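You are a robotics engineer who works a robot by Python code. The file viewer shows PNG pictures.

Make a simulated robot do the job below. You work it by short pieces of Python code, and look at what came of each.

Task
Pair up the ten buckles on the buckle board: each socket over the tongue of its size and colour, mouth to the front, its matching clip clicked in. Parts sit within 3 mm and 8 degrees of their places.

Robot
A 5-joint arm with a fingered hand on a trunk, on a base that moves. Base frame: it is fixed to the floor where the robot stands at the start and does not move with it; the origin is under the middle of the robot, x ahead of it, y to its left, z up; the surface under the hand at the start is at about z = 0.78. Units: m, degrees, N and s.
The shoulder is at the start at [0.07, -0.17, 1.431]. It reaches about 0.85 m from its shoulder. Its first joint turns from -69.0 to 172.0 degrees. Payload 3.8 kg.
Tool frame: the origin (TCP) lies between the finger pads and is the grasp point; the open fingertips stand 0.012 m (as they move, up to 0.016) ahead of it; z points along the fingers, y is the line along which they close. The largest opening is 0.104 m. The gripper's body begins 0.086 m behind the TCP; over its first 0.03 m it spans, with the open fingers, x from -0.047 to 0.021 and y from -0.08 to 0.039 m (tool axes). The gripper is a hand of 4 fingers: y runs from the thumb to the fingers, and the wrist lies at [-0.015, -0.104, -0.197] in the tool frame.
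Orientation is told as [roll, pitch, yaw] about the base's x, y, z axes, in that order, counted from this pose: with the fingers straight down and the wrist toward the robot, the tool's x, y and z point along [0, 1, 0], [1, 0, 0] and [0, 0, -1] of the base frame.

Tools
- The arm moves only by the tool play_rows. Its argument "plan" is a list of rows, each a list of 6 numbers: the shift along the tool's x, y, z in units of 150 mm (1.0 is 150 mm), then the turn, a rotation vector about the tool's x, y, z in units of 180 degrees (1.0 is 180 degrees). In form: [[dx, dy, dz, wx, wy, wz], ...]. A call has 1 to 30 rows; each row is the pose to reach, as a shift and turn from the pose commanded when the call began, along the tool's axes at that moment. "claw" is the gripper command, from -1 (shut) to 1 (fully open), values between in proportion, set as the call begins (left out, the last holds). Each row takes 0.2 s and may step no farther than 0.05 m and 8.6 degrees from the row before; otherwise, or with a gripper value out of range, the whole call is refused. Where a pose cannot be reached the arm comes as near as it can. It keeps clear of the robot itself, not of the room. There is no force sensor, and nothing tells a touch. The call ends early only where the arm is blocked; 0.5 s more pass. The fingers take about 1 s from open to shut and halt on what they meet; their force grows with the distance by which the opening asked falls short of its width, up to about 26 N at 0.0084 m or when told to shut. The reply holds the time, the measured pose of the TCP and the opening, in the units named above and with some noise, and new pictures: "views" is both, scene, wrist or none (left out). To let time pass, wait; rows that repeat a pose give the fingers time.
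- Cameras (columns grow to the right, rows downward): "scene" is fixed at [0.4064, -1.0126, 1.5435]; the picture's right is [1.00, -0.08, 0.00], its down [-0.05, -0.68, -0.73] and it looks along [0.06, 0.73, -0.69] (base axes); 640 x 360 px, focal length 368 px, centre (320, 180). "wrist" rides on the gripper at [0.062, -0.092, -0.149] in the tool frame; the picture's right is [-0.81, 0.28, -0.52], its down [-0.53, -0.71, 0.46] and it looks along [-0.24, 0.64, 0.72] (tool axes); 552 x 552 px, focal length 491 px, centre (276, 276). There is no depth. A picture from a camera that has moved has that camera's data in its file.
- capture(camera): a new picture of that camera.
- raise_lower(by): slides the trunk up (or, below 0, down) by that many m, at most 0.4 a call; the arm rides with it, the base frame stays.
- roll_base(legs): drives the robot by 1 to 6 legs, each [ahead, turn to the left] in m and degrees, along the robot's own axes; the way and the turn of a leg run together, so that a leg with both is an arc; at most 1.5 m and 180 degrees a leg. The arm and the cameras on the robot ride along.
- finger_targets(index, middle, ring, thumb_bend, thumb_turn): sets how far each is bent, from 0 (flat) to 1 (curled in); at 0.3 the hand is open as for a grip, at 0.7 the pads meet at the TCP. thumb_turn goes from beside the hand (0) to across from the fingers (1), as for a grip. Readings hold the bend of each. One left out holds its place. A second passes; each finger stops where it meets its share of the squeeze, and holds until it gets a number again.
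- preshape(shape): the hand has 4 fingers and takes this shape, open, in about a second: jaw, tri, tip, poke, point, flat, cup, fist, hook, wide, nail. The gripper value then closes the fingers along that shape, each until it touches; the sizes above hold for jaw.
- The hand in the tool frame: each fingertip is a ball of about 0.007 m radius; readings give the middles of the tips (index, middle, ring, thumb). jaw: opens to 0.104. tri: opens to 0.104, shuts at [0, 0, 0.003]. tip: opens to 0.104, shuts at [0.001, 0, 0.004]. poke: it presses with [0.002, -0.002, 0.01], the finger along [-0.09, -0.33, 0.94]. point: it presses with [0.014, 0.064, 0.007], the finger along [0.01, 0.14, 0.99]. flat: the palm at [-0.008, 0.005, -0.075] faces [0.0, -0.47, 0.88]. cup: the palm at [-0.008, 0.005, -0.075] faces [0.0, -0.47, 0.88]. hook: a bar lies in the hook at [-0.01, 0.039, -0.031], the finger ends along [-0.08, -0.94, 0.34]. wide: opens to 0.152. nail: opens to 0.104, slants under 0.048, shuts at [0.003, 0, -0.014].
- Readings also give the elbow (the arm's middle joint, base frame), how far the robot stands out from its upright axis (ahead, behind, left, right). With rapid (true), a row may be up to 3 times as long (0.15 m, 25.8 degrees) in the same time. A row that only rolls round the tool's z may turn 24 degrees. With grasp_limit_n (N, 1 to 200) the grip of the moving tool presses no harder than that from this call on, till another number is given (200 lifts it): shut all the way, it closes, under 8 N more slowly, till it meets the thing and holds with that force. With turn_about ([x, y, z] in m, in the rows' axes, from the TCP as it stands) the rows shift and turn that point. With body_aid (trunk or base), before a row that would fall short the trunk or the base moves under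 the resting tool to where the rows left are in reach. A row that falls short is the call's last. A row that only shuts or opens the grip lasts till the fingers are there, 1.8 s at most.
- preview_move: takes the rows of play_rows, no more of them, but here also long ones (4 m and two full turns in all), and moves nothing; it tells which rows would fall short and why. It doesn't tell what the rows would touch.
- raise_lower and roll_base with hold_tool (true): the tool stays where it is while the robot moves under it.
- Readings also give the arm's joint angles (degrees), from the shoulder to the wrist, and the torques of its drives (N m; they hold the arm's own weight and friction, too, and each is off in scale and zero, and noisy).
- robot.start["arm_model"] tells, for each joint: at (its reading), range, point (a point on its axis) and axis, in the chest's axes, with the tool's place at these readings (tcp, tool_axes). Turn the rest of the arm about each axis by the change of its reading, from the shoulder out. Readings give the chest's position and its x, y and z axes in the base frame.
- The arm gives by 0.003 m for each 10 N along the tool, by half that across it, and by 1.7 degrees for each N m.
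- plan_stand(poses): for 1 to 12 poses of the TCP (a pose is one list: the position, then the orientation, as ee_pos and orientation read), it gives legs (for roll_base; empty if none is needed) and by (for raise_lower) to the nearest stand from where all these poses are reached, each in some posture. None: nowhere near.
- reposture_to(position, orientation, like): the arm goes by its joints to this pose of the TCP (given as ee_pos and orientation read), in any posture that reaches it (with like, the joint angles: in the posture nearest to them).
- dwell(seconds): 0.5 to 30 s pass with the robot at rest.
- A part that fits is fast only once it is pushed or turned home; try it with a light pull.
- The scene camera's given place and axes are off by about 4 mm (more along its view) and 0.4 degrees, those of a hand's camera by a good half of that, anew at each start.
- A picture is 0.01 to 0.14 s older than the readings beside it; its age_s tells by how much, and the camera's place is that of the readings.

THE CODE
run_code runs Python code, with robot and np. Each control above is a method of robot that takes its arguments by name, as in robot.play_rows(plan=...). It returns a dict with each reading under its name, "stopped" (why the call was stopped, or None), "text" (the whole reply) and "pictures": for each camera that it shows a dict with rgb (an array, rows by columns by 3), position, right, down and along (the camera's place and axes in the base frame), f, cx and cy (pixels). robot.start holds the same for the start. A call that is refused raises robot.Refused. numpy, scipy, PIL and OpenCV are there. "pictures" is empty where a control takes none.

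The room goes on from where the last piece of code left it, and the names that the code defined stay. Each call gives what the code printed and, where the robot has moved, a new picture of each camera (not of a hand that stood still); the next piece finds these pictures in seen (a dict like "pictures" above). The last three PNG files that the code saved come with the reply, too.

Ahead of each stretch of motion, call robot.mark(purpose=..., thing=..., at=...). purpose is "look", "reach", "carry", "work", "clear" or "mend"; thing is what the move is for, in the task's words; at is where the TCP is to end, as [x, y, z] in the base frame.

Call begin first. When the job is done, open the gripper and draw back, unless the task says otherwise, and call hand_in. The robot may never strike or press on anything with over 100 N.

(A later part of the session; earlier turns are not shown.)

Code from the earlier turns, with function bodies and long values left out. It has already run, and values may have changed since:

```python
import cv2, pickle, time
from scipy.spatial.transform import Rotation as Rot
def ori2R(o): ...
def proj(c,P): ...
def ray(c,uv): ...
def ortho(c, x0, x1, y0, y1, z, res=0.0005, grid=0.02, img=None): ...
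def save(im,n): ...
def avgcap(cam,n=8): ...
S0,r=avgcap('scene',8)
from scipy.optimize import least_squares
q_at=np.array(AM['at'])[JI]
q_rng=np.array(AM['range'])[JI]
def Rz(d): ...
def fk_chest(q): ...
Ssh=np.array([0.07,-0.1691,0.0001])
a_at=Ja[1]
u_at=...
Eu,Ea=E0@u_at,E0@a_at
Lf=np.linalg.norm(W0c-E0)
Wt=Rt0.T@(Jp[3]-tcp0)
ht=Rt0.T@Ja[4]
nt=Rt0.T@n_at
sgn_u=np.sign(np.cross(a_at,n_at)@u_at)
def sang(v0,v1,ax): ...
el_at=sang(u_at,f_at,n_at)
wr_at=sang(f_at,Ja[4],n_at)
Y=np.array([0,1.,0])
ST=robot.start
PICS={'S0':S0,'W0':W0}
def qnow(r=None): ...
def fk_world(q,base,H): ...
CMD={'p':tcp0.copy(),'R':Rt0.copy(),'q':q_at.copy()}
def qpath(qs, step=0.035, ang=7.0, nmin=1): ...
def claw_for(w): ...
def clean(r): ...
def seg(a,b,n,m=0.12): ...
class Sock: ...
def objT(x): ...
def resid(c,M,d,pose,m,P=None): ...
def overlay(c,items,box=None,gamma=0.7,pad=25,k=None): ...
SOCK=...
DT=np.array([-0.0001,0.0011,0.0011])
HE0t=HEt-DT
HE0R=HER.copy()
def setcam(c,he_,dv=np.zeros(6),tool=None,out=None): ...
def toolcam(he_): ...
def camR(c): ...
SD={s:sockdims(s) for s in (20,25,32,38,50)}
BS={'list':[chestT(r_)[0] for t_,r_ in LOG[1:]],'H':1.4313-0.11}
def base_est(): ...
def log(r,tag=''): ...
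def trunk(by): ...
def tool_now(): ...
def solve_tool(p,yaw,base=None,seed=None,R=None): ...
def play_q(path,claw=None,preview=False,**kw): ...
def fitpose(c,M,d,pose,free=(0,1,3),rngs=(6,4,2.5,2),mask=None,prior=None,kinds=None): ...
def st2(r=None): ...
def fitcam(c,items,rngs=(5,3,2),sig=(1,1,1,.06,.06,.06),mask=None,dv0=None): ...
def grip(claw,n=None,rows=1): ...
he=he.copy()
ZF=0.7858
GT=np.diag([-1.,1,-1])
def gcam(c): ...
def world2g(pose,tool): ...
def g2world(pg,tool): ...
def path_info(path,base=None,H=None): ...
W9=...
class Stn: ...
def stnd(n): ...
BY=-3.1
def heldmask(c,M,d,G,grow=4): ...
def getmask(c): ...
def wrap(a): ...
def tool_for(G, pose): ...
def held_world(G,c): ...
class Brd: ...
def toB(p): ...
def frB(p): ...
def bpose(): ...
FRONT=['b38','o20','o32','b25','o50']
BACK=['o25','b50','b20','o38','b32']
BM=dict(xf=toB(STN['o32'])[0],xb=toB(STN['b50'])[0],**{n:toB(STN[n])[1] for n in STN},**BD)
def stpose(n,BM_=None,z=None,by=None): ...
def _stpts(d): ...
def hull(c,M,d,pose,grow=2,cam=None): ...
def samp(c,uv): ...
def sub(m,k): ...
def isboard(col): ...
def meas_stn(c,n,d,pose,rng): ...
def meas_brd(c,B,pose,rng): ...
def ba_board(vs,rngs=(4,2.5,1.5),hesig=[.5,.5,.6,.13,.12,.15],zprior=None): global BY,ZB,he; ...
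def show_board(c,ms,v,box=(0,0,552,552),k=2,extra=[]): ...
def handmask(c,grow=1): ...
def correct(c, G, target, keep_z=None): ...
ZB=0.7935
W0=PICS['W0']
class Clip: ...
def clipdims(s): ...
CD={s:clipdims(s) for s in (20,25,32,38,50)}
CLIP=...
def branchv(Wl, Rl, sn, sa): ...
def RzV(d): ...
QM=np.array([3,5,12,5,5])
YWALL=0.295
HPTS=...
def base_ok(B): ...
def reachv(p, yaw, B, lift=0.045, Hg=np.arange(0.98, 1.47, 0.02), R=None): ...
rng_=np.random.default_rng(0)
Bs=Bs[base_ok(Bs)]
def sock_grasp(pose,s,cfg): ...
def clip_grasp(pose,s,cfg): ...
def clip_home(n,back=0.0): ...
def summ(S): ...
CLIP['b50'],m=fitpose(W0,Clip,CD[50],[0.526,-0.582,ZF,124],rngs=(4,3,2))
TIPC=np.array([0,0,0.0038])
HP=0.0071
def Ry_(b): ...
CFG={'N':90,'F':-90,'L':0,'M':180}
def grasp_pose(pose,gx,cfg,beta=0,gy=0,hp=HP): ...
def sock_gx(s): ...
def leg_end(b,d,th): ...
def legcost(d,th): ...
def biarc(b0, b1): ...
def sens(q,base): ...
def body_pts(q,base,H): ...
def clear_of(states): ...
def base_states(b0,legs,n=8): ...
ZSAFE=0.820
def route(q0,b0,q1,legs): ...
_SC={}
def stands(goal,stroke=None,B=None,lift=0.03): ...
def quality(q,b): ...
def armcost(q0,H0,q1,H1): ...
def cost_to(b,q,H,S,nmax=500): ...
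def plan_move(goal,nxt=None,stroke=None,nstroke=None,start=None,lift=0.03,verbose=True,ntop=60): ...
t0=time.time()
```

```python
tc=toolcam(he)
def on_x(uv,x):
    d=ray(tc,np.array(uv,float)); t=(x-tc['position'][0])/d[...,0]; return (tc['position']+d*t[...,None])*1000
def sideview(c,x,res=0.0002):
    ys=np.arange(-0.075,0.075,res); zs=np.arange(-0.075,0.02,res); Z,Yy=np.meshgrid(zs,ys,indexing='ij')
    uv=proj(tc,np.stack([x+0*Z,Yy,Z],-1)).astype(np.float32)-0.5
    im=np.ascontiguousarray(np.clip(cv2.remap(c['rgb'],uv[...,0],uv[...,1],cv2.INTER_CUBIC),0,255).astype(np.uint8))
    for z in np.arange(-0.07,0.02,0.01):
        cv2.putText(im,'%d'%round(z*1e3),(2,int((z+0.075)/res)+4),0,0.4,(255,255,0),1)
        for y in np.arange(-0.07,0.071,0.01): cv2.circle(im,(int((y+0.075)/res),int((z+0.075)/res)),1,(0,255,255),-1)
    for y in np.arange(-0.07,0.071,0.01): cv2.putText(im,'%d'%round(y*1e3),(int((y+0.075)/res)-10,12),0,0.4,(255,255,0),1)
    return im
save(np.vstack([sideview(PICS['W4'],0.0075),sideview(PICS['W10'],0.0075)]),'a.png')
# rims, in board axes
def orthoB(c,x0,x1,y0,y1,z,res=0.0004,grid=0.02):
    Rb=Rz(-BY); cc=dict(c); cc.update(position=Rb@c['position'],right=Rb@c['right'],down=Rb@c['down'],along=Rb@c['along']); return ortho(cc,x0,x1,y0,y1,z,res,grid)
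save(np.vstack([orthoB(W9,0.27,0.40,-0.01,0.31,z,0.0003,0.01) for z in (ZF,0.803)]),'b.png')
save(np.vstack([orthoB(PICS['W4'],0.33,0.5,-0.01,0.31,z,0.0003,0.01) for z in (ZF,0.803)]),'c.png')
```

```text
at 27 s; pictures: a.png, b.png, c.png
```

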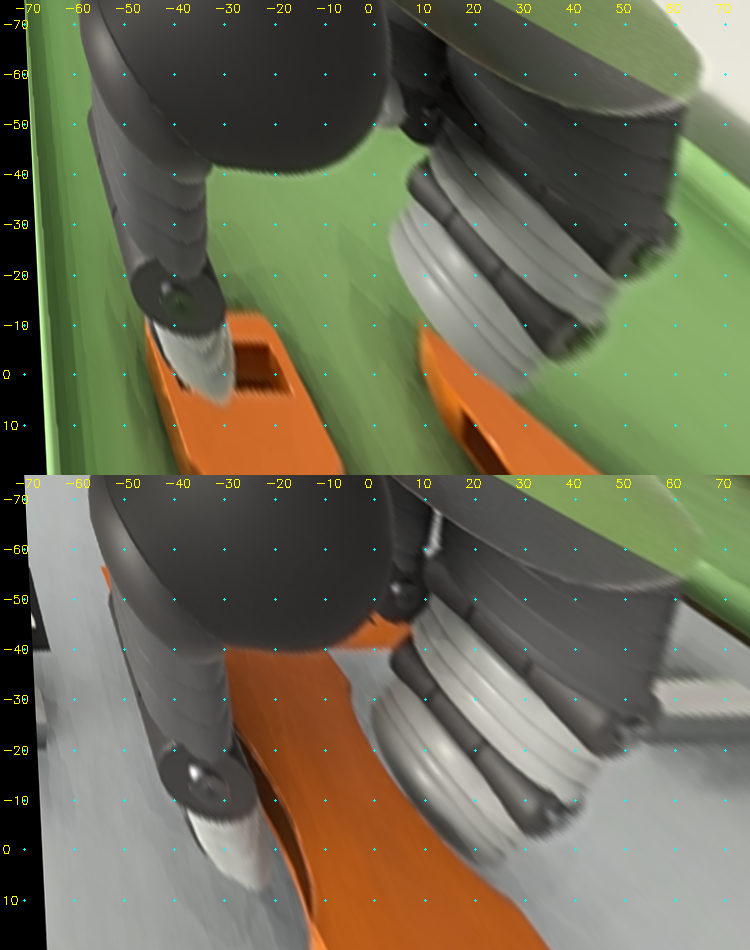

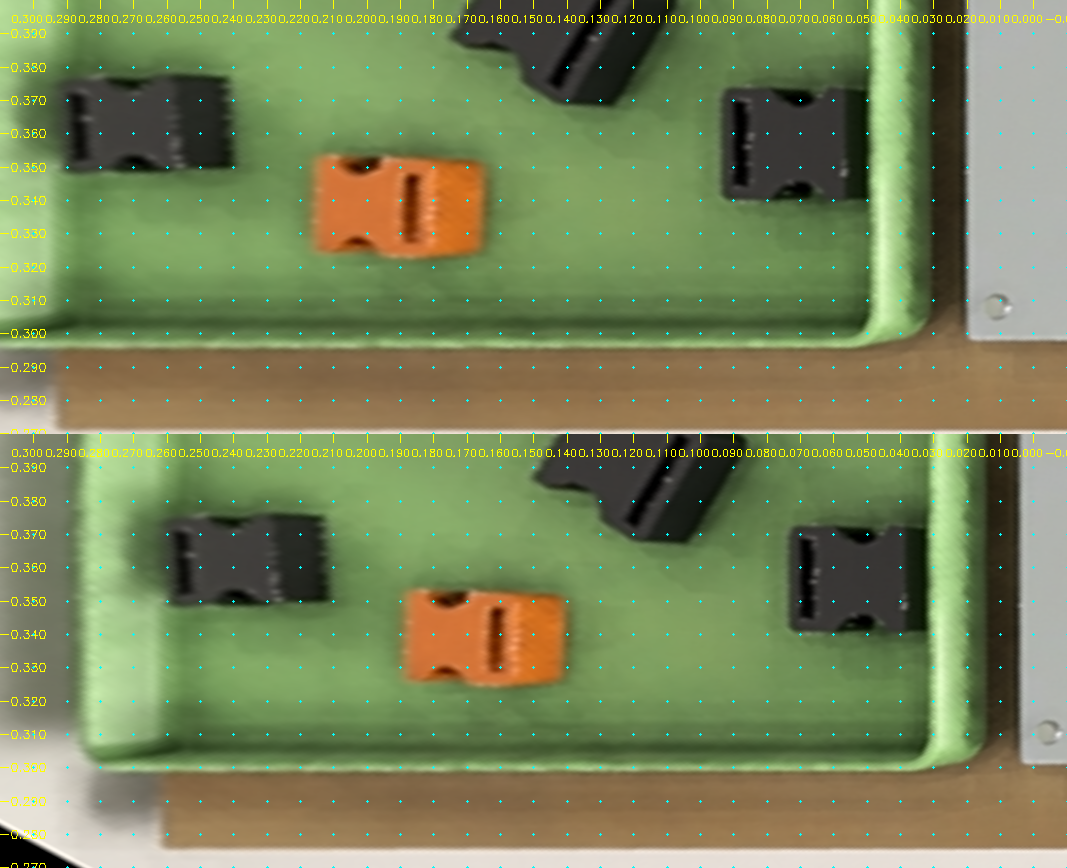

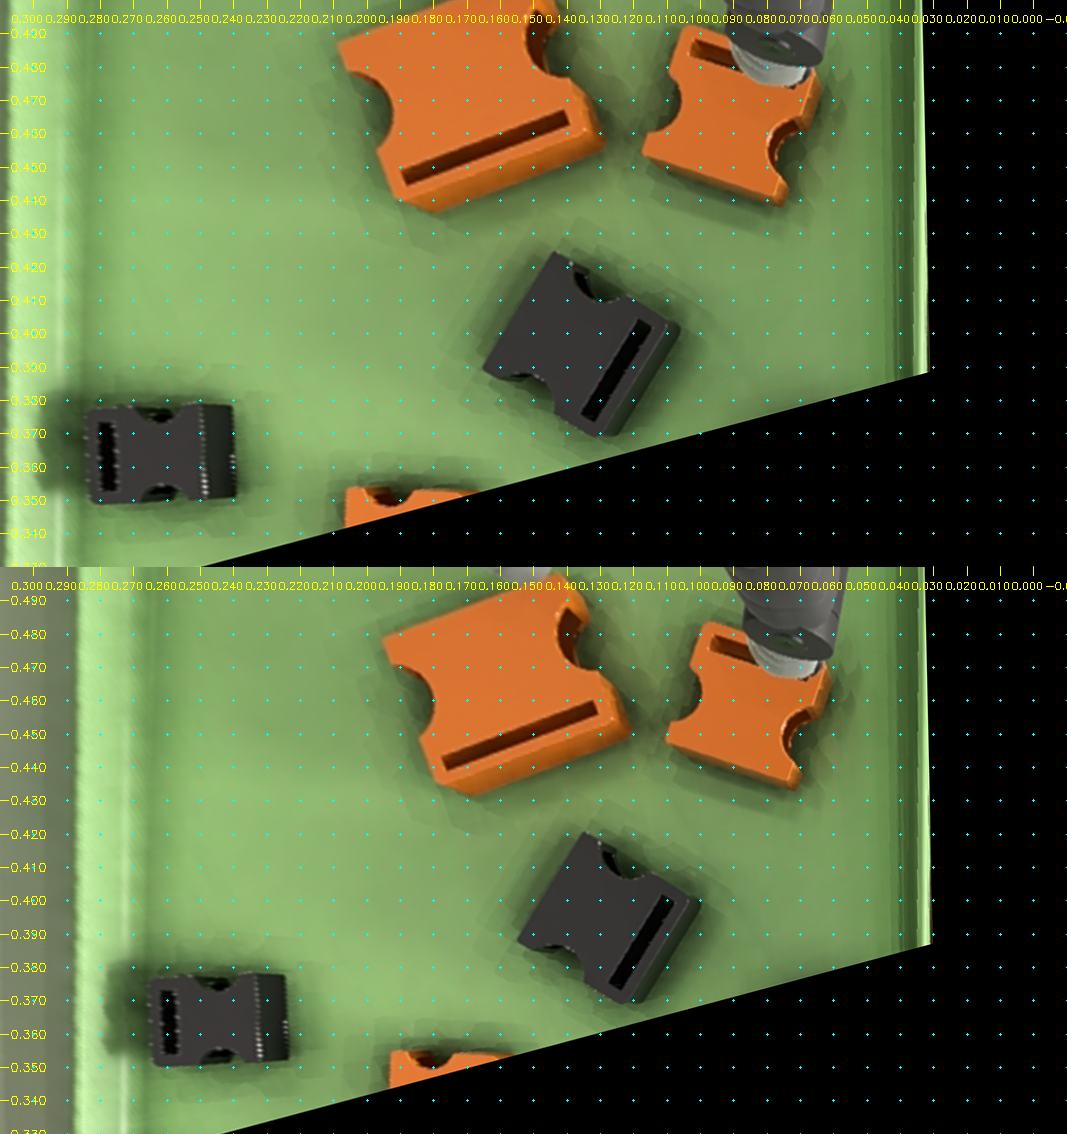

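```python
def avgR(Rs,w=None): return Rot.from_matrix(np.array(Rs)).mean(weights=w).as_matrix()
def snap(name,n=4):
    c,_=avgcap('wrist',n); c['st']=clean(ST); c['qcmd']=CMD['q'].copy(); c['Hcmd']=BS['H']; c['base']=base_est()
    c['position0']=np.array(c['position']); u,_,vt=np.linalg.svd(camR(c)); c['R0']=u@vt
    pc,Rc=tool_now(); c['cmdtool']=(pc,Rc)
    Rcam=c['R0'].T@HE0R; Ree=ori2R(ST['orientation']); pq,Rq=fk_world(qnow(),base_est(),BS['H'])
    R=avgR([Rcam,Ree,Rq]); p=(np.array(ST['ee_pos'])+c['position0']-R@HE0t+pq+Rq@DT)/3
    c['tool']=(p,R); setcam(c,he); PICS[name]=c; return c
def drive(legs):
    r=log(robot.roll_base(legs=[[float(a),float(b)] for a,b in legs]),'base')
    extra=[k for k in r if k not in robot.start and k!='pictures' and 'joints allow' not in k]
    if r['stopped'] or extra: print('!!',r['stopped'],{k:r[k] for k in extra})
    return r
def solve_pose(p,R,seed): return solve_tool(p,0,seed=seed,R=R)
class Halt(Exception): pass
def go(P,hover,claw=None,minlift=0.03):
    Hl=min(1.487,max(P['Hc'],BS['H']+minlift,P['H']+hover)); by=Hl-BS['H']
    while by>1e-4:
        s_=min(by,0.4); r=trunk(s_); by-=s_
        if r['stopped']: raise Halt
    def arm(q):
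        path=qpath([q]); pv=play_q(path[:30],preview=True)
        if 'would fall short' in pv: print(pv['text']); raise Halt
        r=play_q(path,claw=claw)
        if r['stopped']: raise Halt
    if P['order']=='arm': arm(P['q'])
    if P['legs']:
        r=drive(P['legs']); print('base',base_est(),'miss',base_est()-P['base'])
        if r['stopped']: raise Halt
    q,H=solve_pose(*P['goal'],np.r_[P['q'],P['H']])
    if P['order']=='base': arm(q)
    elif np.abs(q-CMD['q']).max()>1.0: play_q(qpath([q]))
    z=tool_now()[0][2]; by=P['goal'][0][2]+hover-z
    if by<0 or z<P['goal'][0][2]+hover-0.012:
        by=min(by,1.487-BS['H'])
        while abs(by)>1e-4:
            s_=np.clip(by,-0.4,0.4); r=trunk(s_); by-=s_
    st2()
def aim(c,p,R,tol=0.0007,atol=0.7):
    # put the true tool at (p,R): arm first, at the present trunk height; gives the trunk's way left
    pt,Rt=c['toolfit']; pc,Rc=c['cmdtool']
    dR=R@Rt.T; dyaw=np.degrees(Rot.from_matrix(dR).as_rotvec()[2]); dp=np.asarray(p)-pt
    print('aim: shift mm',dp*1000,'yaw %.2f'%dyaw,'tilt',np.degrees(Rot.from_matrix(dR).as_rotvec()[:2]))
    if np.hypot(*dp[:2])>tol or abs(dyaw)>atol:
        Rn=Rz(dyaw)@Rc; q,H=solve_pose(pc+dp,Rn,np.r_[CMD['q'],BS['H']])
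        if H>BS['H']-0.012+0*1 and H-BS['H']-dp[2]>0.008: trunk(min(H-BS['H']-dp[2],1.487-BS['H']))
        play_q(qpath([q])); return H-BS['H']
    return dp[2]
JOB={}
def set_job(kind,n,cfg,beta=0,gx=None,gy=0.0):
    s=int(n[1:]); J=dict(kind=kind,n=n,s=s,cfg=cfg,beta=beta,gy=gy)
    J['M'],J['d'],J['db']=(Sock,SD[s],SOCK) if kind=='socket' else (Clip,CD[s],CLIP)
    J['gx']=gx if gx is not None else (sock_gx(s) if kind=='socket' else -CD[s]['Lb']/2)
    J['name']='%s %d mm %s'%('orange' if n[0]=='o' else 'black',s,kind)
    return J
def pick_goal(J): return grasp_pose(J['db'][J['n']],J['gx'],J['cfg'],J['beta'],J['gy'])
def place_goal(J):
    if J['kind']=='socket': return grasp_pose(stpose(J['n']),J['gx'],J['cfg'],J['beta'])
    return grasp_pose(clip_home(J['n'],J['d']['Lp']+0.003),J['gx'],J['cfg'],J['beta'])
J=set_job('socket','b50','N')
t0=time.time(); P=plan_move(pick_goal(J),place_goal(J)); print(time.time()-t0)
P2=plan_move(place_goal(J),start=(P['base'],P['q'],P['H']))
```

```text
cost 9.9 (5.0) legs [[0.09, 0.0]] base [-0.1044 -0.0173 69.7835] q [-61.2 102.1  48.6  73.1  51.5] H 1.134 Hc 1.386 base wall 0.173 sens [array([-1.678, -0.439]), np.float64(-0.002), np.float64(5.799)]
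2.092238664627075
cost 2.7 (2.2) legs [] base [-0.1044 -0.0173 69.7835] q [-57.8  70.8  42.9  57.9  56.7] H 1.272 Hc 1.300 base wall 0.173 sens [array([-1.111,  0.276]), np.float64(-0.003), np.float64(4.471)]
at 27 s; pictures: none, as the robot has not moved
```

```python
def approach(J,P,hover=0.03,gap=0.011,minlift=0.03):
    robot.mark(purpose='reach',thing=J['name'],at=[float(x) for x in P['goal'][0]])
    J['open']=J['d']['W']+gap
    go(P,hover,claw=claw_for(J['open']),minlift=minlift)
    return look_part(J)
NS=[20]
def nsnap():
    NS[0]+=1; return snap('V%d'%NS[0])
def look_part(J,rngs=(7,5,3,2)):
    c=nsnap(); p0=np.array(J['db'][J['n']]); p,m=fitpose(c,J['M'],J['d'],p0,rngs=rngs)
    print('fit',p,'moved mm',(p[:2]-p0[:2])*1000,'deg %.1f'%(p[3]-p0[3]),'rms %.2f n %d'%(m['rms'],m['n']),m['sd'])
    J['c']=c; J['pose']=p; save(overlay(c,[(J['M'],J['d'],p,m)],pad=45,k=5),'a.png'); return c
c=approach(J,P)
```

```text
base [-0.1023 -0.0139 69.8309] miss [0.0021 0.0034 0.0474]
z cmd 0.8267 ee [0.5778, 0.0699, 0.8289] [-0.1, 0.1, 127.9] w 0.0708 tips [0.0001, 0.0414, 0.0039] [0.0003, -0.0432, 0.0028] tq [ 4.52  8.76 -1.81  0.47  0.02] dq [ 0.1   0.12 -0.41  0.19  0.43]
fit [ 0.5916  0.0842  0.7858 38.2637] moved mm [1.6151 0.8234] deg -0.1 rms 0.27 n 100 [0.0525 0.0641 0.1382]
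at 35 s; pictures: scene, wrist, a.png
```

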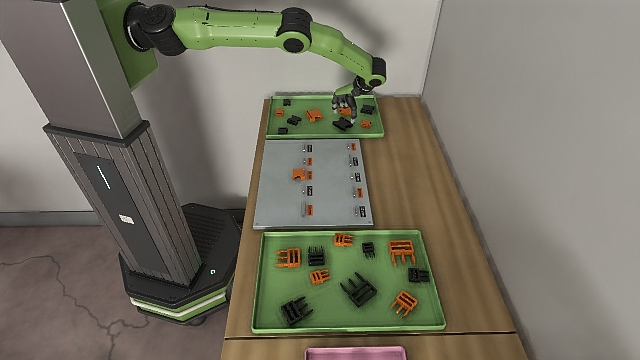

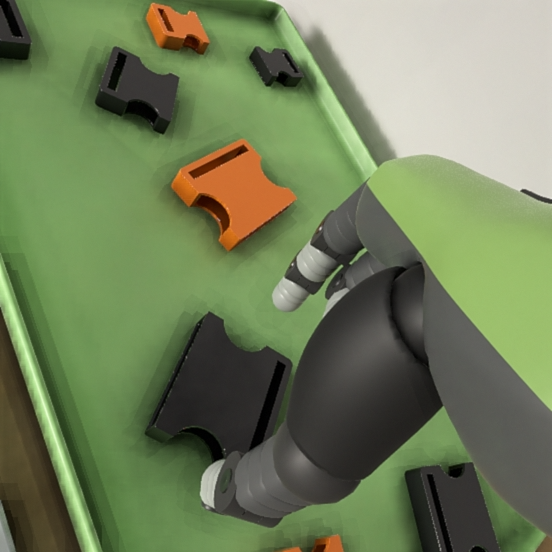

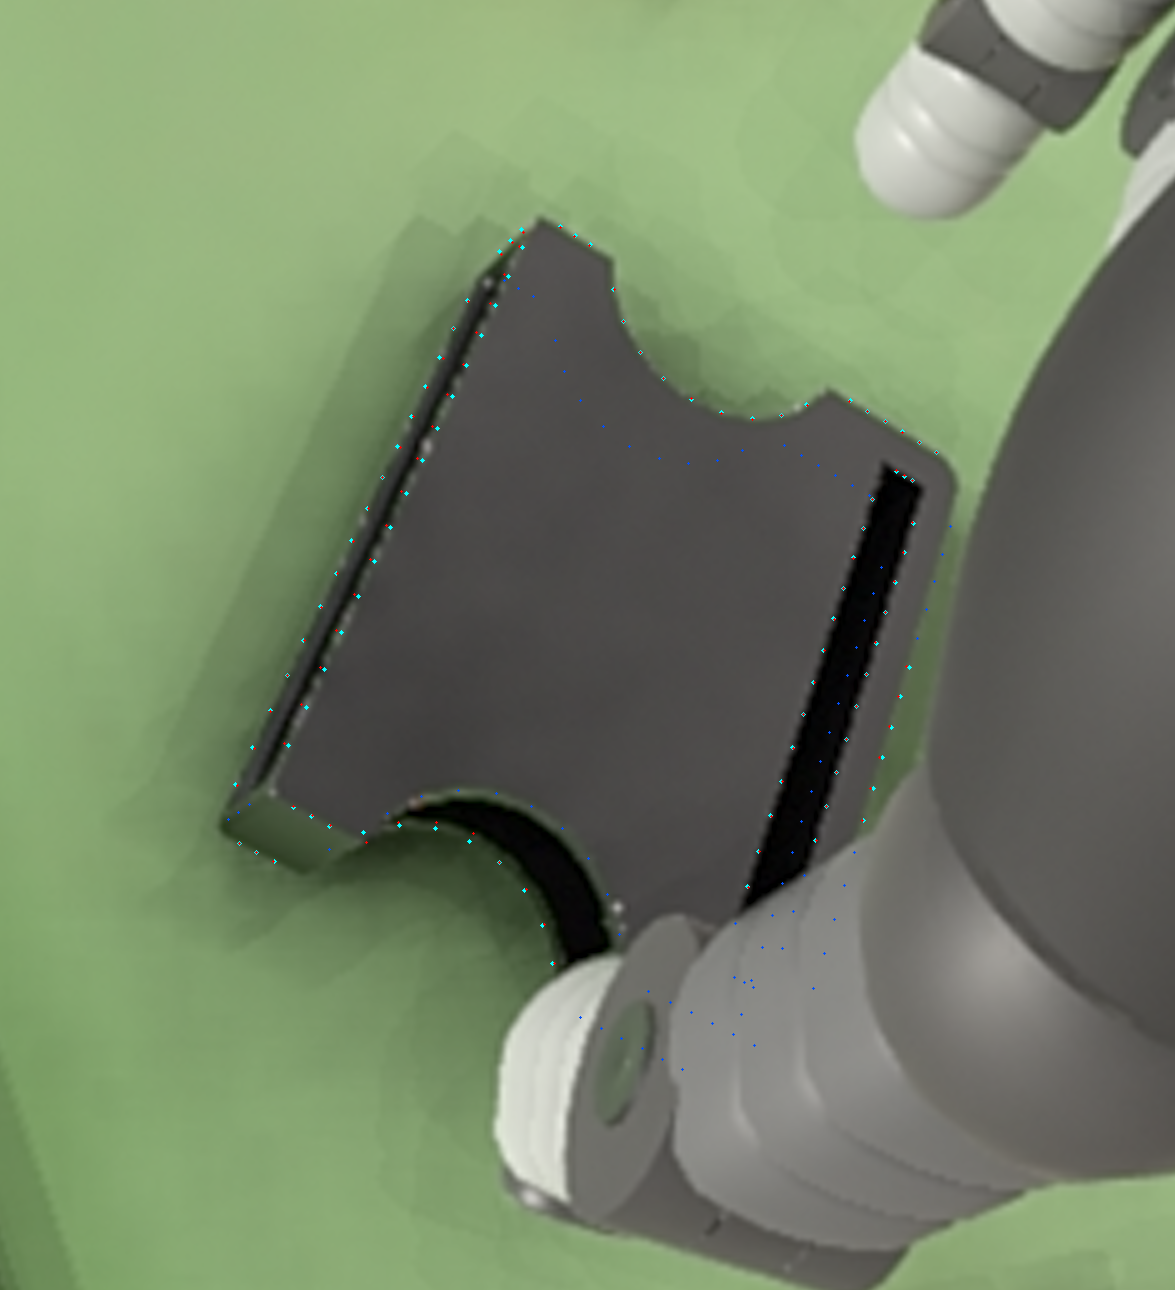

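```python
def Gframe(tool,beta):
    return tool[0],tool[1]@Ry_(-beta)@GT
def gcam(c,beta=0):
    t=toolcam(he); A=(Ry_(-beta)@GT).T; o=dict(c); o.update(position=A@t['position'],right=A@t['right'],down=A@t['down'],along=A@t['along']); return o
def world2g(pose,tool,beta=0):
    t,R=objT(pose); p,Rg=Gframe(tool,beta); Rr=Rg.T@R; yw=np.degrees(np.arctan2(Rr[1,0],Rr[0,0])); rv=Rot.from_matrix(Rz(-yw)@Rr).as_rotvec(degrees=True)
    return np.r_[Rg.T@(t-p),yw,rv[0],rv[1]]
def g2world(pg,tool,beta=0):
    t,R=objT(pg); p,Rg=Gframe(tool,beta); return p+Rg@t,Rg@R
def held_world(G,c,beta=0):
    t,R=g2world(G,c['toolfit'],beta); return np.r_[t,np.degrees(np.arctan2(R[1,0],R[0,0]))],R
def fit_held(J,c,rngs=(5,3,2),prior=[4,4,0.5,5,1.2,2.5],show='b.png',G0=None):
    G0=J['G'] if G0 is None else G0; gc=gcam(c,J['beta'])
    G,m=fitpose(gc,J['M'],J['d'],G0,free=(0,1,3),rngs=rngs,prior=prior)
    G,m=fitpose(gc,J['M'],J['d'],G,free=(0,1,2,3,4,5),rngs=(2.5,2),prior=prior)
    print('held mm',np.round(G[:3]*1000,1),'deg',np.round(G[3:],1),'rms %.2f n %d'%(m['rms'],m['n']),np.round(m['sd'],2))
    c['occ']=hull(c,J['M'],J['d'],G,cam=gc)
    if show: save(overlay(gc,[(J['M'],J['d'],G,m)],pad=30,k=5),show)
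    J['G']=G; return G
def take(J,force=10,dz=0.0):
    J['db'][J['n']]=J['pose']; p,R=pick_goal(J); p[2]+=dz
    by=aim(J['c'],p,R); trunk(by); st2()
    r=grip(-1,force); st2()
    c=nsnap(); G0=world2g(J['pose'],c['toolfit'],J['beta']); print('expected',np.round(G0[:3]*1000,1),np.round(G0[3:],1))
    J['G']=G0; fit_held(J,c,rngs=(8,5,3,2)); J['w']=ST['gripper_width']; J['G_pick']=J['G'].copy()
p=np.array(SOCK['b38']); SOCK['b38'],m=fitpose(c,Sock,SD[38],p,rngs=(12,8,5,3,2)); print(SOCK['b38'],m['rms'],m['n'])
save(overlay(c,[(Sock,SD[38],SOCK['b38'],m)],pad=20,k=5),'c.png')
J['gx']=-0.014
take(J)
```

```text
[   0.6767    0.1473    0.7858 -114.3781] 0.34691402612510874 81
aim: shift mm [  2.0582   4.5343 -31.8012] yaw 0.28 tilt [0.0448 0.1085]
z cmd 0.7949 ee [0.579, 0.0751, 0.7978] [-0.1, 0.1, 128.5] w 0.0708 tips [0.0001, 0.0414, 0.0039] [0.0003, -0.0432, 0.0028] tq [ 4.6   8.96 -2.08  0.49  0.  ] dq [ 0.01  0.17 -0.45  0.33  0.25]
z cmd 0.7949 ee [0.5794, 0.0747, 0.7958] [0.1, 0.1, 128.4] w 0.0525 tips [-0.0004, 0.0338, 0.0042] [0.0002, -0.0328, 0.0025] tq [ 4.28  9.64 -2.13  0.46  0.02] dq [ 0.01  0.07 -0.35  0.23  0.25]
expected [ 14.9  -0.5 -10.2] [-0.2  0.1 -0.1]
held mm [ 14.8   0.4 -10. ] deg [-0.7  0.8 -1.2] rms 0.23 n 55 [0.17 0.35 0.45 0.22 0.54 0.49]
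at 39 s; pictures: scene, wrist, c.png, b.png
```

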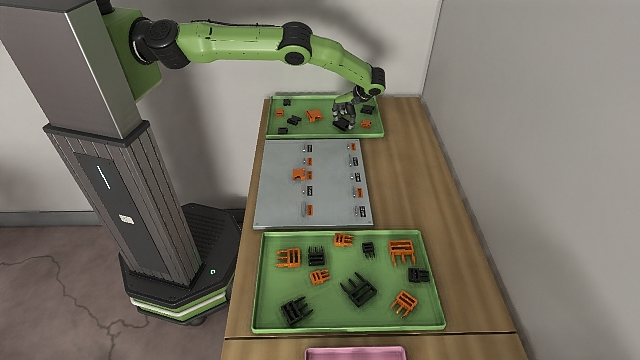

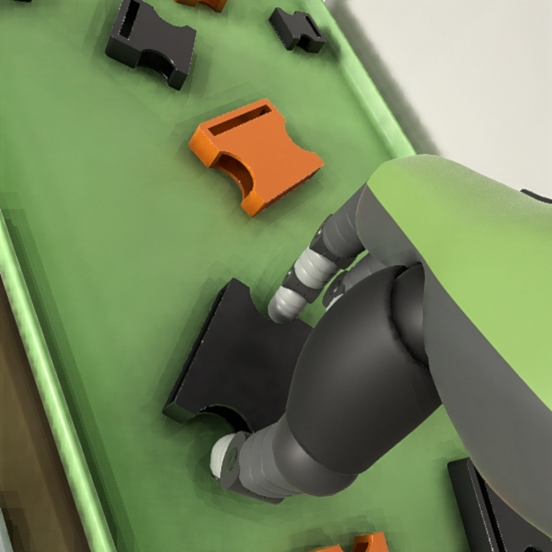

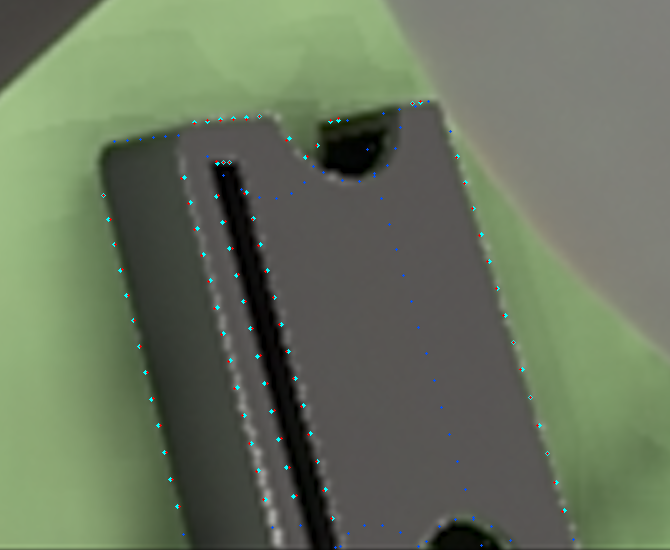

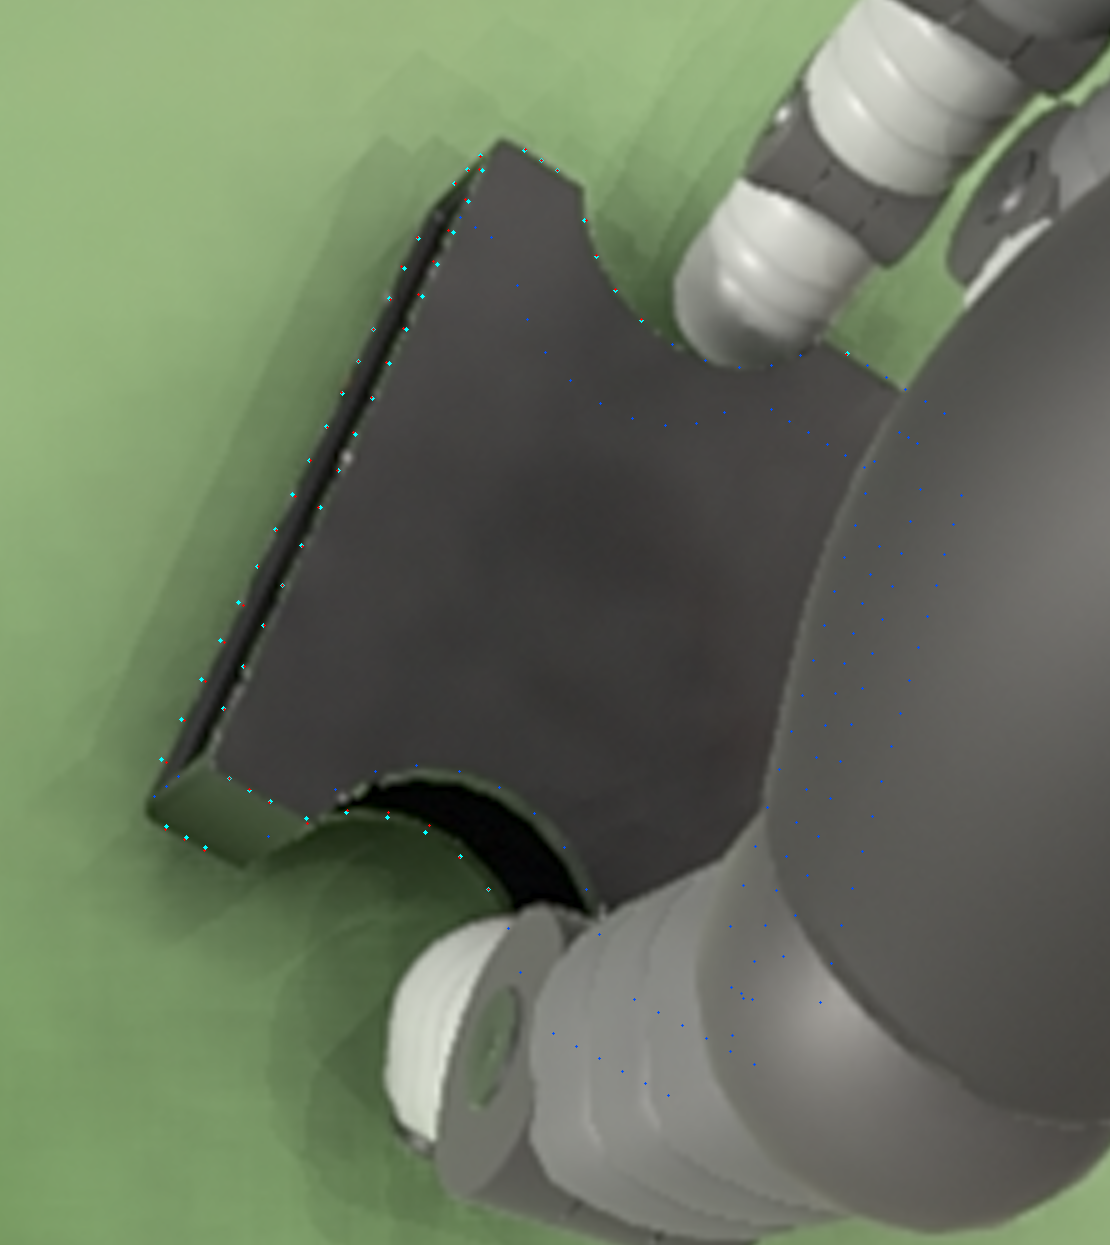

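```python
PLACED={'socket':{'o32':stpose('o32')},'clip':{}}
def tool_for(J,pose,ztip=None):
    G=J['G']; Rg=Rz(pose[3]-G[3]); R=Rg@GT@Ry_(J['beta']); p=np.array(pose[:3])-Rg@G[:3]
    if ztip is not None: p[2]=ztip-(R@TIPC)[2]
    return p,R
def add_occ(c,skip=()):
    occ=c.get('occ',np.zeros((552,552),np.uint8)).copy()
    for kind,M,DD in (('socket',Sock,SD),('clip',Clip,CD)):
        for n,po in PLACED[kind].items():
            if (kind,n) not in skip and camR(c)[2]@(po[:3]-c['position'])>0.06: occ|=hull(c,M,DD[int(n[1:])],po,grow=4)
    c['occ']=occ
def register(c,rngs=(6,4,2.5,1.5),sig=(.7,.7,.5,.07,.07,.07),show='a.png',extra=[]):
    dv=np.zeros(6); add_occ(c); names=[n for n in FRONT+BACK if n not in UNMAPPED]
    for rng in rngs:
        setcam(c,he,dv); ms={}
        for n in names:
            m=meas_stn(c,n,stnd(n),stpose(n),rng)
            if n in PLACED['socket'] and len(m['idx']): m=sub(m,Stn.pts(stnd(n))[2][m['idx']]==5)
            if len(m['idx'])>=3: ms[n]=(Stn.pts(stnd(n))[0],stpose(n),m)
        m=meas_brd(c,BM,bpose(),rng)
        if len(m['idx'])>=3: ms['B']=(Brd.pts(BM)[0],bpose(),m)
        if not ms: print('nothing seen'); break
        def f(x):
            cc=setcam(c,he,x,out={}); e=np.concatenate([resid(cc,None,None,po,m,P=P) for P,po,m in ms.values()])/0.7
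            return np.r_[e/(1+(e/(0.5*rng))**2)**0.25,x/np.array(sig)]
        sol=least_squares(f,dv); dv=sol.x
    setcam(c,he,dv); c['dv']=dv
    if ms:
        e=np.concatenate([resid(c,None,None,po,m,P=P) for P,po,m in ms.values()])
        print('register dv',np.round(dv,2),'sd',np.round(np.sqrt(np.diag(np.linalg.inv(sol.jac.T@sol.jac)))[:3],2),'rms %.2f'%np.sqrt(np.mean(e**2)),{n:len(v[2]['idx']) for n,v in ms.items()})
    if show: save(show_board(c,{('v',n):v[2] for n,v in ms.items()},'v',extra=extra),show) if ms else None
    return dv
UNMAPPED={'o20','o50'}
def carry_socket(J,nxt=None,hover=0.017,P=None):
    goal=tool_for(J,stpose(J['n']),ZB+HP+0.0003)
    P=P or plan_move(goal,nxt)
    robot.mark(purpose='carry',thing=J['name'],at=[float(x) for x in goal[0]])
    go(P,hover); check_socket(J)
def check_socket(J):
    c=nsnap(); fit_held(J,c); register(c,extra=[(Stn,stnd(J['n']),stpose(J['n']),None)]); J['c']=c
    hw,_=held_world(J['G'],c,J['beta']); tp=stpose(J['n']); print('slot - tongue mm',np.round(Rz(-BY)@(hw[:3]-tp[:3])*1000,2),'deg %.2f'%wrap(hw[3]-BY))
def seat_socket(J):
    c=J['c']; p,R=tool_for(J,stpose(J['n']),ZB+HP+0.0003)
    hw,_=held_world(J['G'],c,J['beta']); pt,Rt=c['toolfit']; dR=Rz(wrap(BY-hw[3])); z=p[2]
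    p=stpose(J['n'])[:3]+dR@(pt-hw[:3]); p[2]=z
    by=aim(c,p,dR@Rt,tol=0.0003,atol=0.5); trunk(by); st2()
    Gb=J['G'].copy(); c=nsnap(); fit_held(J,c,rngs=(8,5,3,2),prior=[4,4,2,5,3,10]); register(c,show=None); J['c']=c
    hw,_=held_world(J['G'],c,J['beta']); print('change in hand',np.round((J['G']-Gb)*[1e3,1e3,1e3,1,1,1],1),'slot - tongue mm',np.round(Rz(-BY)@(hw[:3]-stpose(J['n'])[:3])*1000,2),'deg %.2f'%wrap(hw[3]-BY))
JN=set_job('socket','o25','N',0)
carry_socket(J,pick_goal(JN))
```

```text
cost 7.3 (4.4) legs [[-0.071, 0.0], [-0.033, -7.486]] base [-0.1419 -0.1133 62.3557] q [-55.6  90.2  57.   47.9  69.7] H 1.209 Hc 1.237 base wall 0.176 sens [array([-1.192, -0.155]), np.float64(-0.002), np.float64(4.526)]
base [-0.1424 -0.1139 62.3434] miss [-0.0005 -0.0006 -0.0123]
z cmd 0.8217 ee [0.5573, -0.1389, 0.8236] [0.0, 0.1, 87.4] w 0.0525 tips [-0.0004, 0.0338, 0.0042] [0.0002, -0.0328, 0.0025] tq [ 1.7  10.48 -1.29  0.31  0.01] dq [ 0.01  0.15 -0.2   0.06  0.29]
held mm [14.8  0.4 -9.9] deg [-0.8  0.6 -1.4] rms 0.19 n 55 [0.16 0.34 0.44 0.22 0.51 0.49]
register dv [-0.93 -0.23 -0.11  0.02 -0.03  0.04] sd [0.12 0.25 0.22] rms 0.19 {'b38': 83, 'o25': 10, 'B': 24}
slot - tongue mm [ 0.85 -1.69 19.81] deg -0.29
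at 45 s; pictures: scene, wrist, b.png, a.png
```

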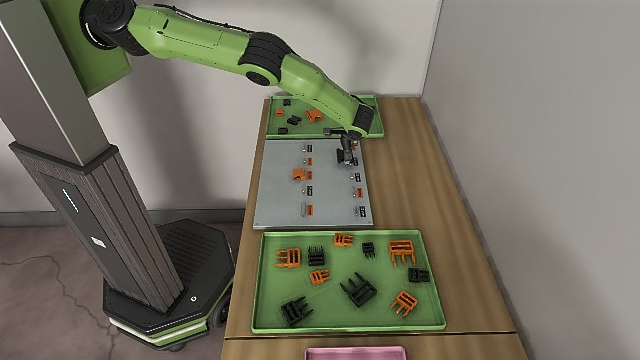

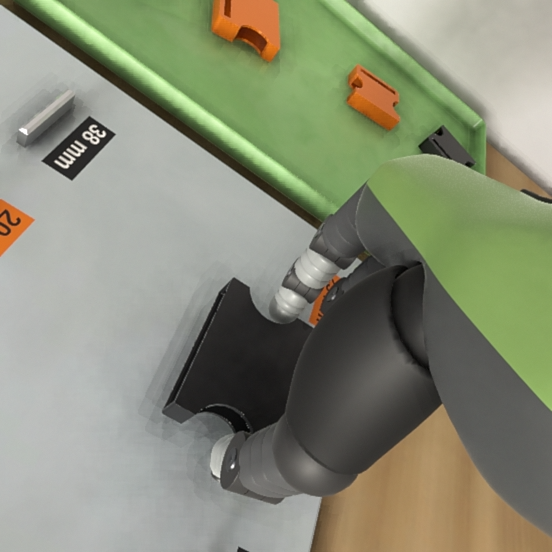

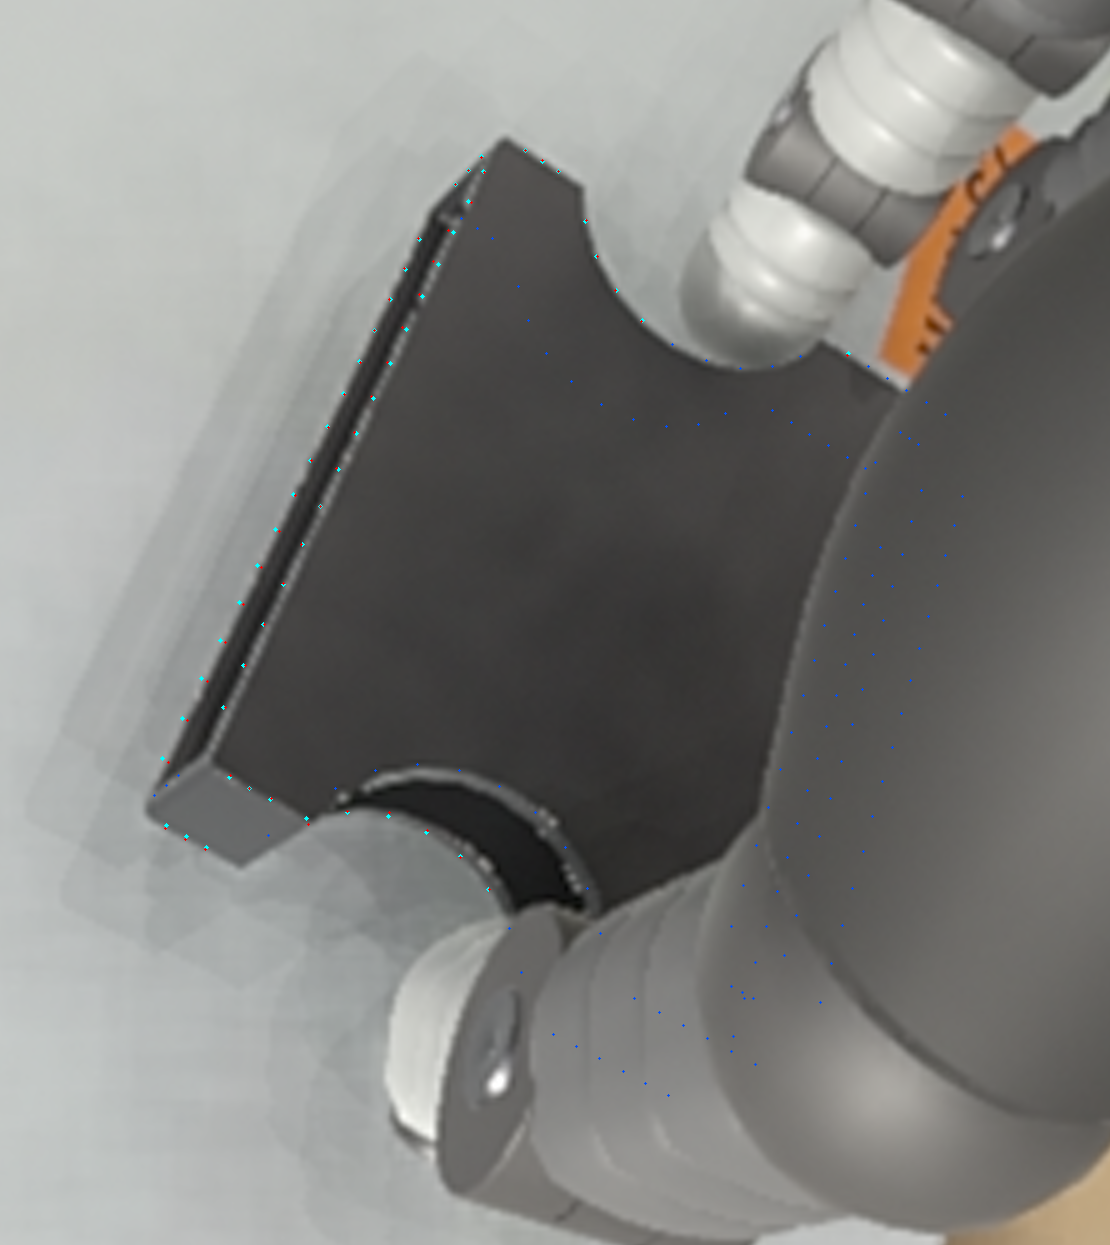

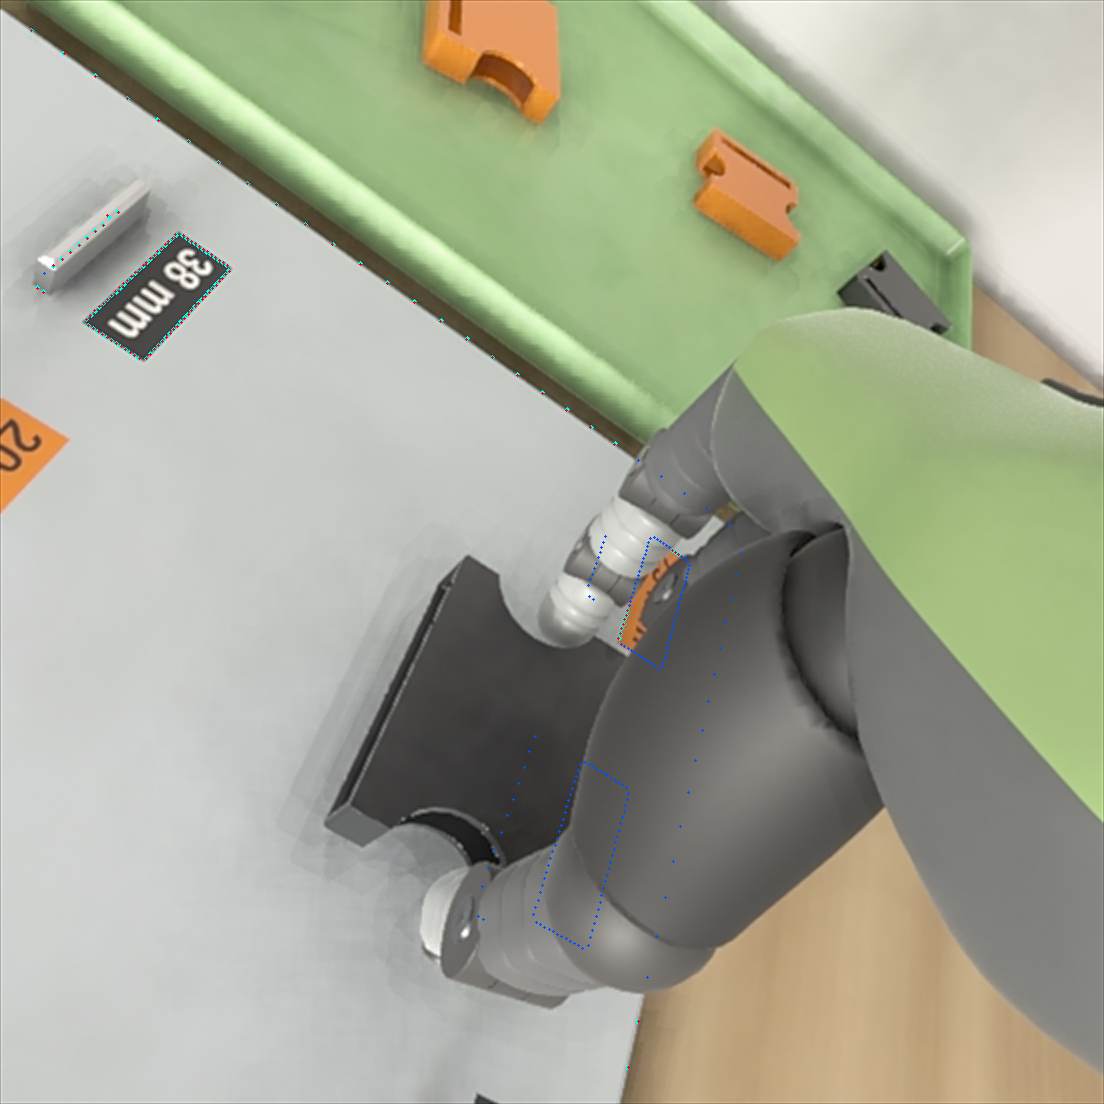

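```python
_meas_stn=meas_stn
def meas_stn(c,n,d,pose,rng):
    m=_meas_stn(c,n,d,pose,rng)
    if len(m['idx'])==0: return m
    K=Stn.pts(d)[2][m['idx']]; o=Rz(-pose[3])@(c['position']-pose[:3]); keep=np.ones(len(K),bool)
    if o[0]>-0.04: keep&=K!=6
    if o[1]>-0.06: keep&=K!=7
    if n in c.get('covered',()): keep&=K==5
    if o[0]<-0.25*o[2]*4:  # the tongue hides the label's front edge
        keep&=m['idx']>=24
    return sub(m,keep)
BV=['W0','W1','W9','W10']
def update_map(c_name,quiet=True):
    import io,contextlib
    BV.append(c_name); PICS[c_name]['covered']=set(PLACED['socket']); buf=io.StringIO(); old=dict(BM)
    with contextlib.redirect_stdout(buf): ms=ba_board(BV,rngs=(3,2,1.5),zprior=(0.7935,0.0005))
    L=buf.getvalue().splitlines(); print(L[0]); print(L[-2]); print(L[-1])
    for n in PLACED['socket']:
        if n not in MEASURED: PLACED['socket'][n]=stpose(n)
    return ms
MEASURED=set()
def report_socket(J):
    c=J['c']; hw,_=held_world(J['G'],c,J['beta']); tp=stpose(J['n']); print('slot - tongue mm',np.round(Rz(-BY)@(hw[:3]-tp[:3])*1000,2),'deg %.2f'%wrap(hw[3]-BY))
t0=time.time(); ms=update_map('V%d'%NS[0]); print(time.time()-t0); UNMAPPED.discard('o20'); report_socket(J)
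seat_socket(J)
```

```text
he [-0.0893 -2.334  -7.4347 -0.0864 -0.0105 -0.2402] z 0.7936 +- 0.44 yaw -3.23 0.12 {'lw': 39.54, 'lh': 14.56, 'lo': 18.19, 't': 4.0, 'dl': -0.86, 'Ht': 8.0} rms 0.20446219619329878
V23 [-0.3001  0.0233  0.1011  0.0209 -0.0263  0.0063] {'b38': 74, 'o20': 12, 'o25': 10, 'B': 24}
{'xf': (433.2, 0.7), 'xb': (578.9, 0.9), 'x0': (300.1, 0.8), 'x1': (620.3, 0.9), 'y1': (13.9, 1.2), 'b38': (-35.5, 1.1), 'o20': (-101.5, 10.0), 'o32': (-167.1, 1.0), 'b25': (-233.7, 0.9), 'o50': (-307.0, 10.0), 'o25': (-29.0, 1.1), 'b50': (-104.6, 1.0), 'b20': (-177.8, 1.0), 'o38': (-245.0, 1.0), 'b32': (-317.7, 1.0)}
3.9508533477783203
slot - tongue mm [ 0.45 -1.74 19.95] deg -0.24
aim: shift mm [ -0.3509   1.6957 -18.6386] yaw 0.24 tilt [-0. -0.]
z cmd 0.8031 ee [0.558, -0.1369, 0.8049] [0.0, 0.1, 87.4] w 0.0525 tips [-0.0004, 0.0338, 0.0042] [0.0002, -0.0328, 0.0025] tq [ 2.08 10.41 -1.12  0.28  0.02] dq [ 0.02  0.18 -0.18  0.01  0.42]
held mm [14.9 -0.2 -9. ] deg [-1.   0.3 -1.6] rms 0.18 n 55 [0.22 0.63 0.95 0.24 0.8  0.54]
register dv [-0.53  0.34 -0.39 -0.04 -0.03 -0.  ] sd [0.1  0.31 0.27] rms 0.42 {'b38': 74, 'o20': 25, 'o25': 3, 'B': 21}
change in hand [ 0.  -0.5  0.9 -0.2 -0.3 -0.2] slot - tongue mm [ 0.21 -0.1   1.93] deg -0.41
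at 47 s; pictures: scene, wrist, b.png
```

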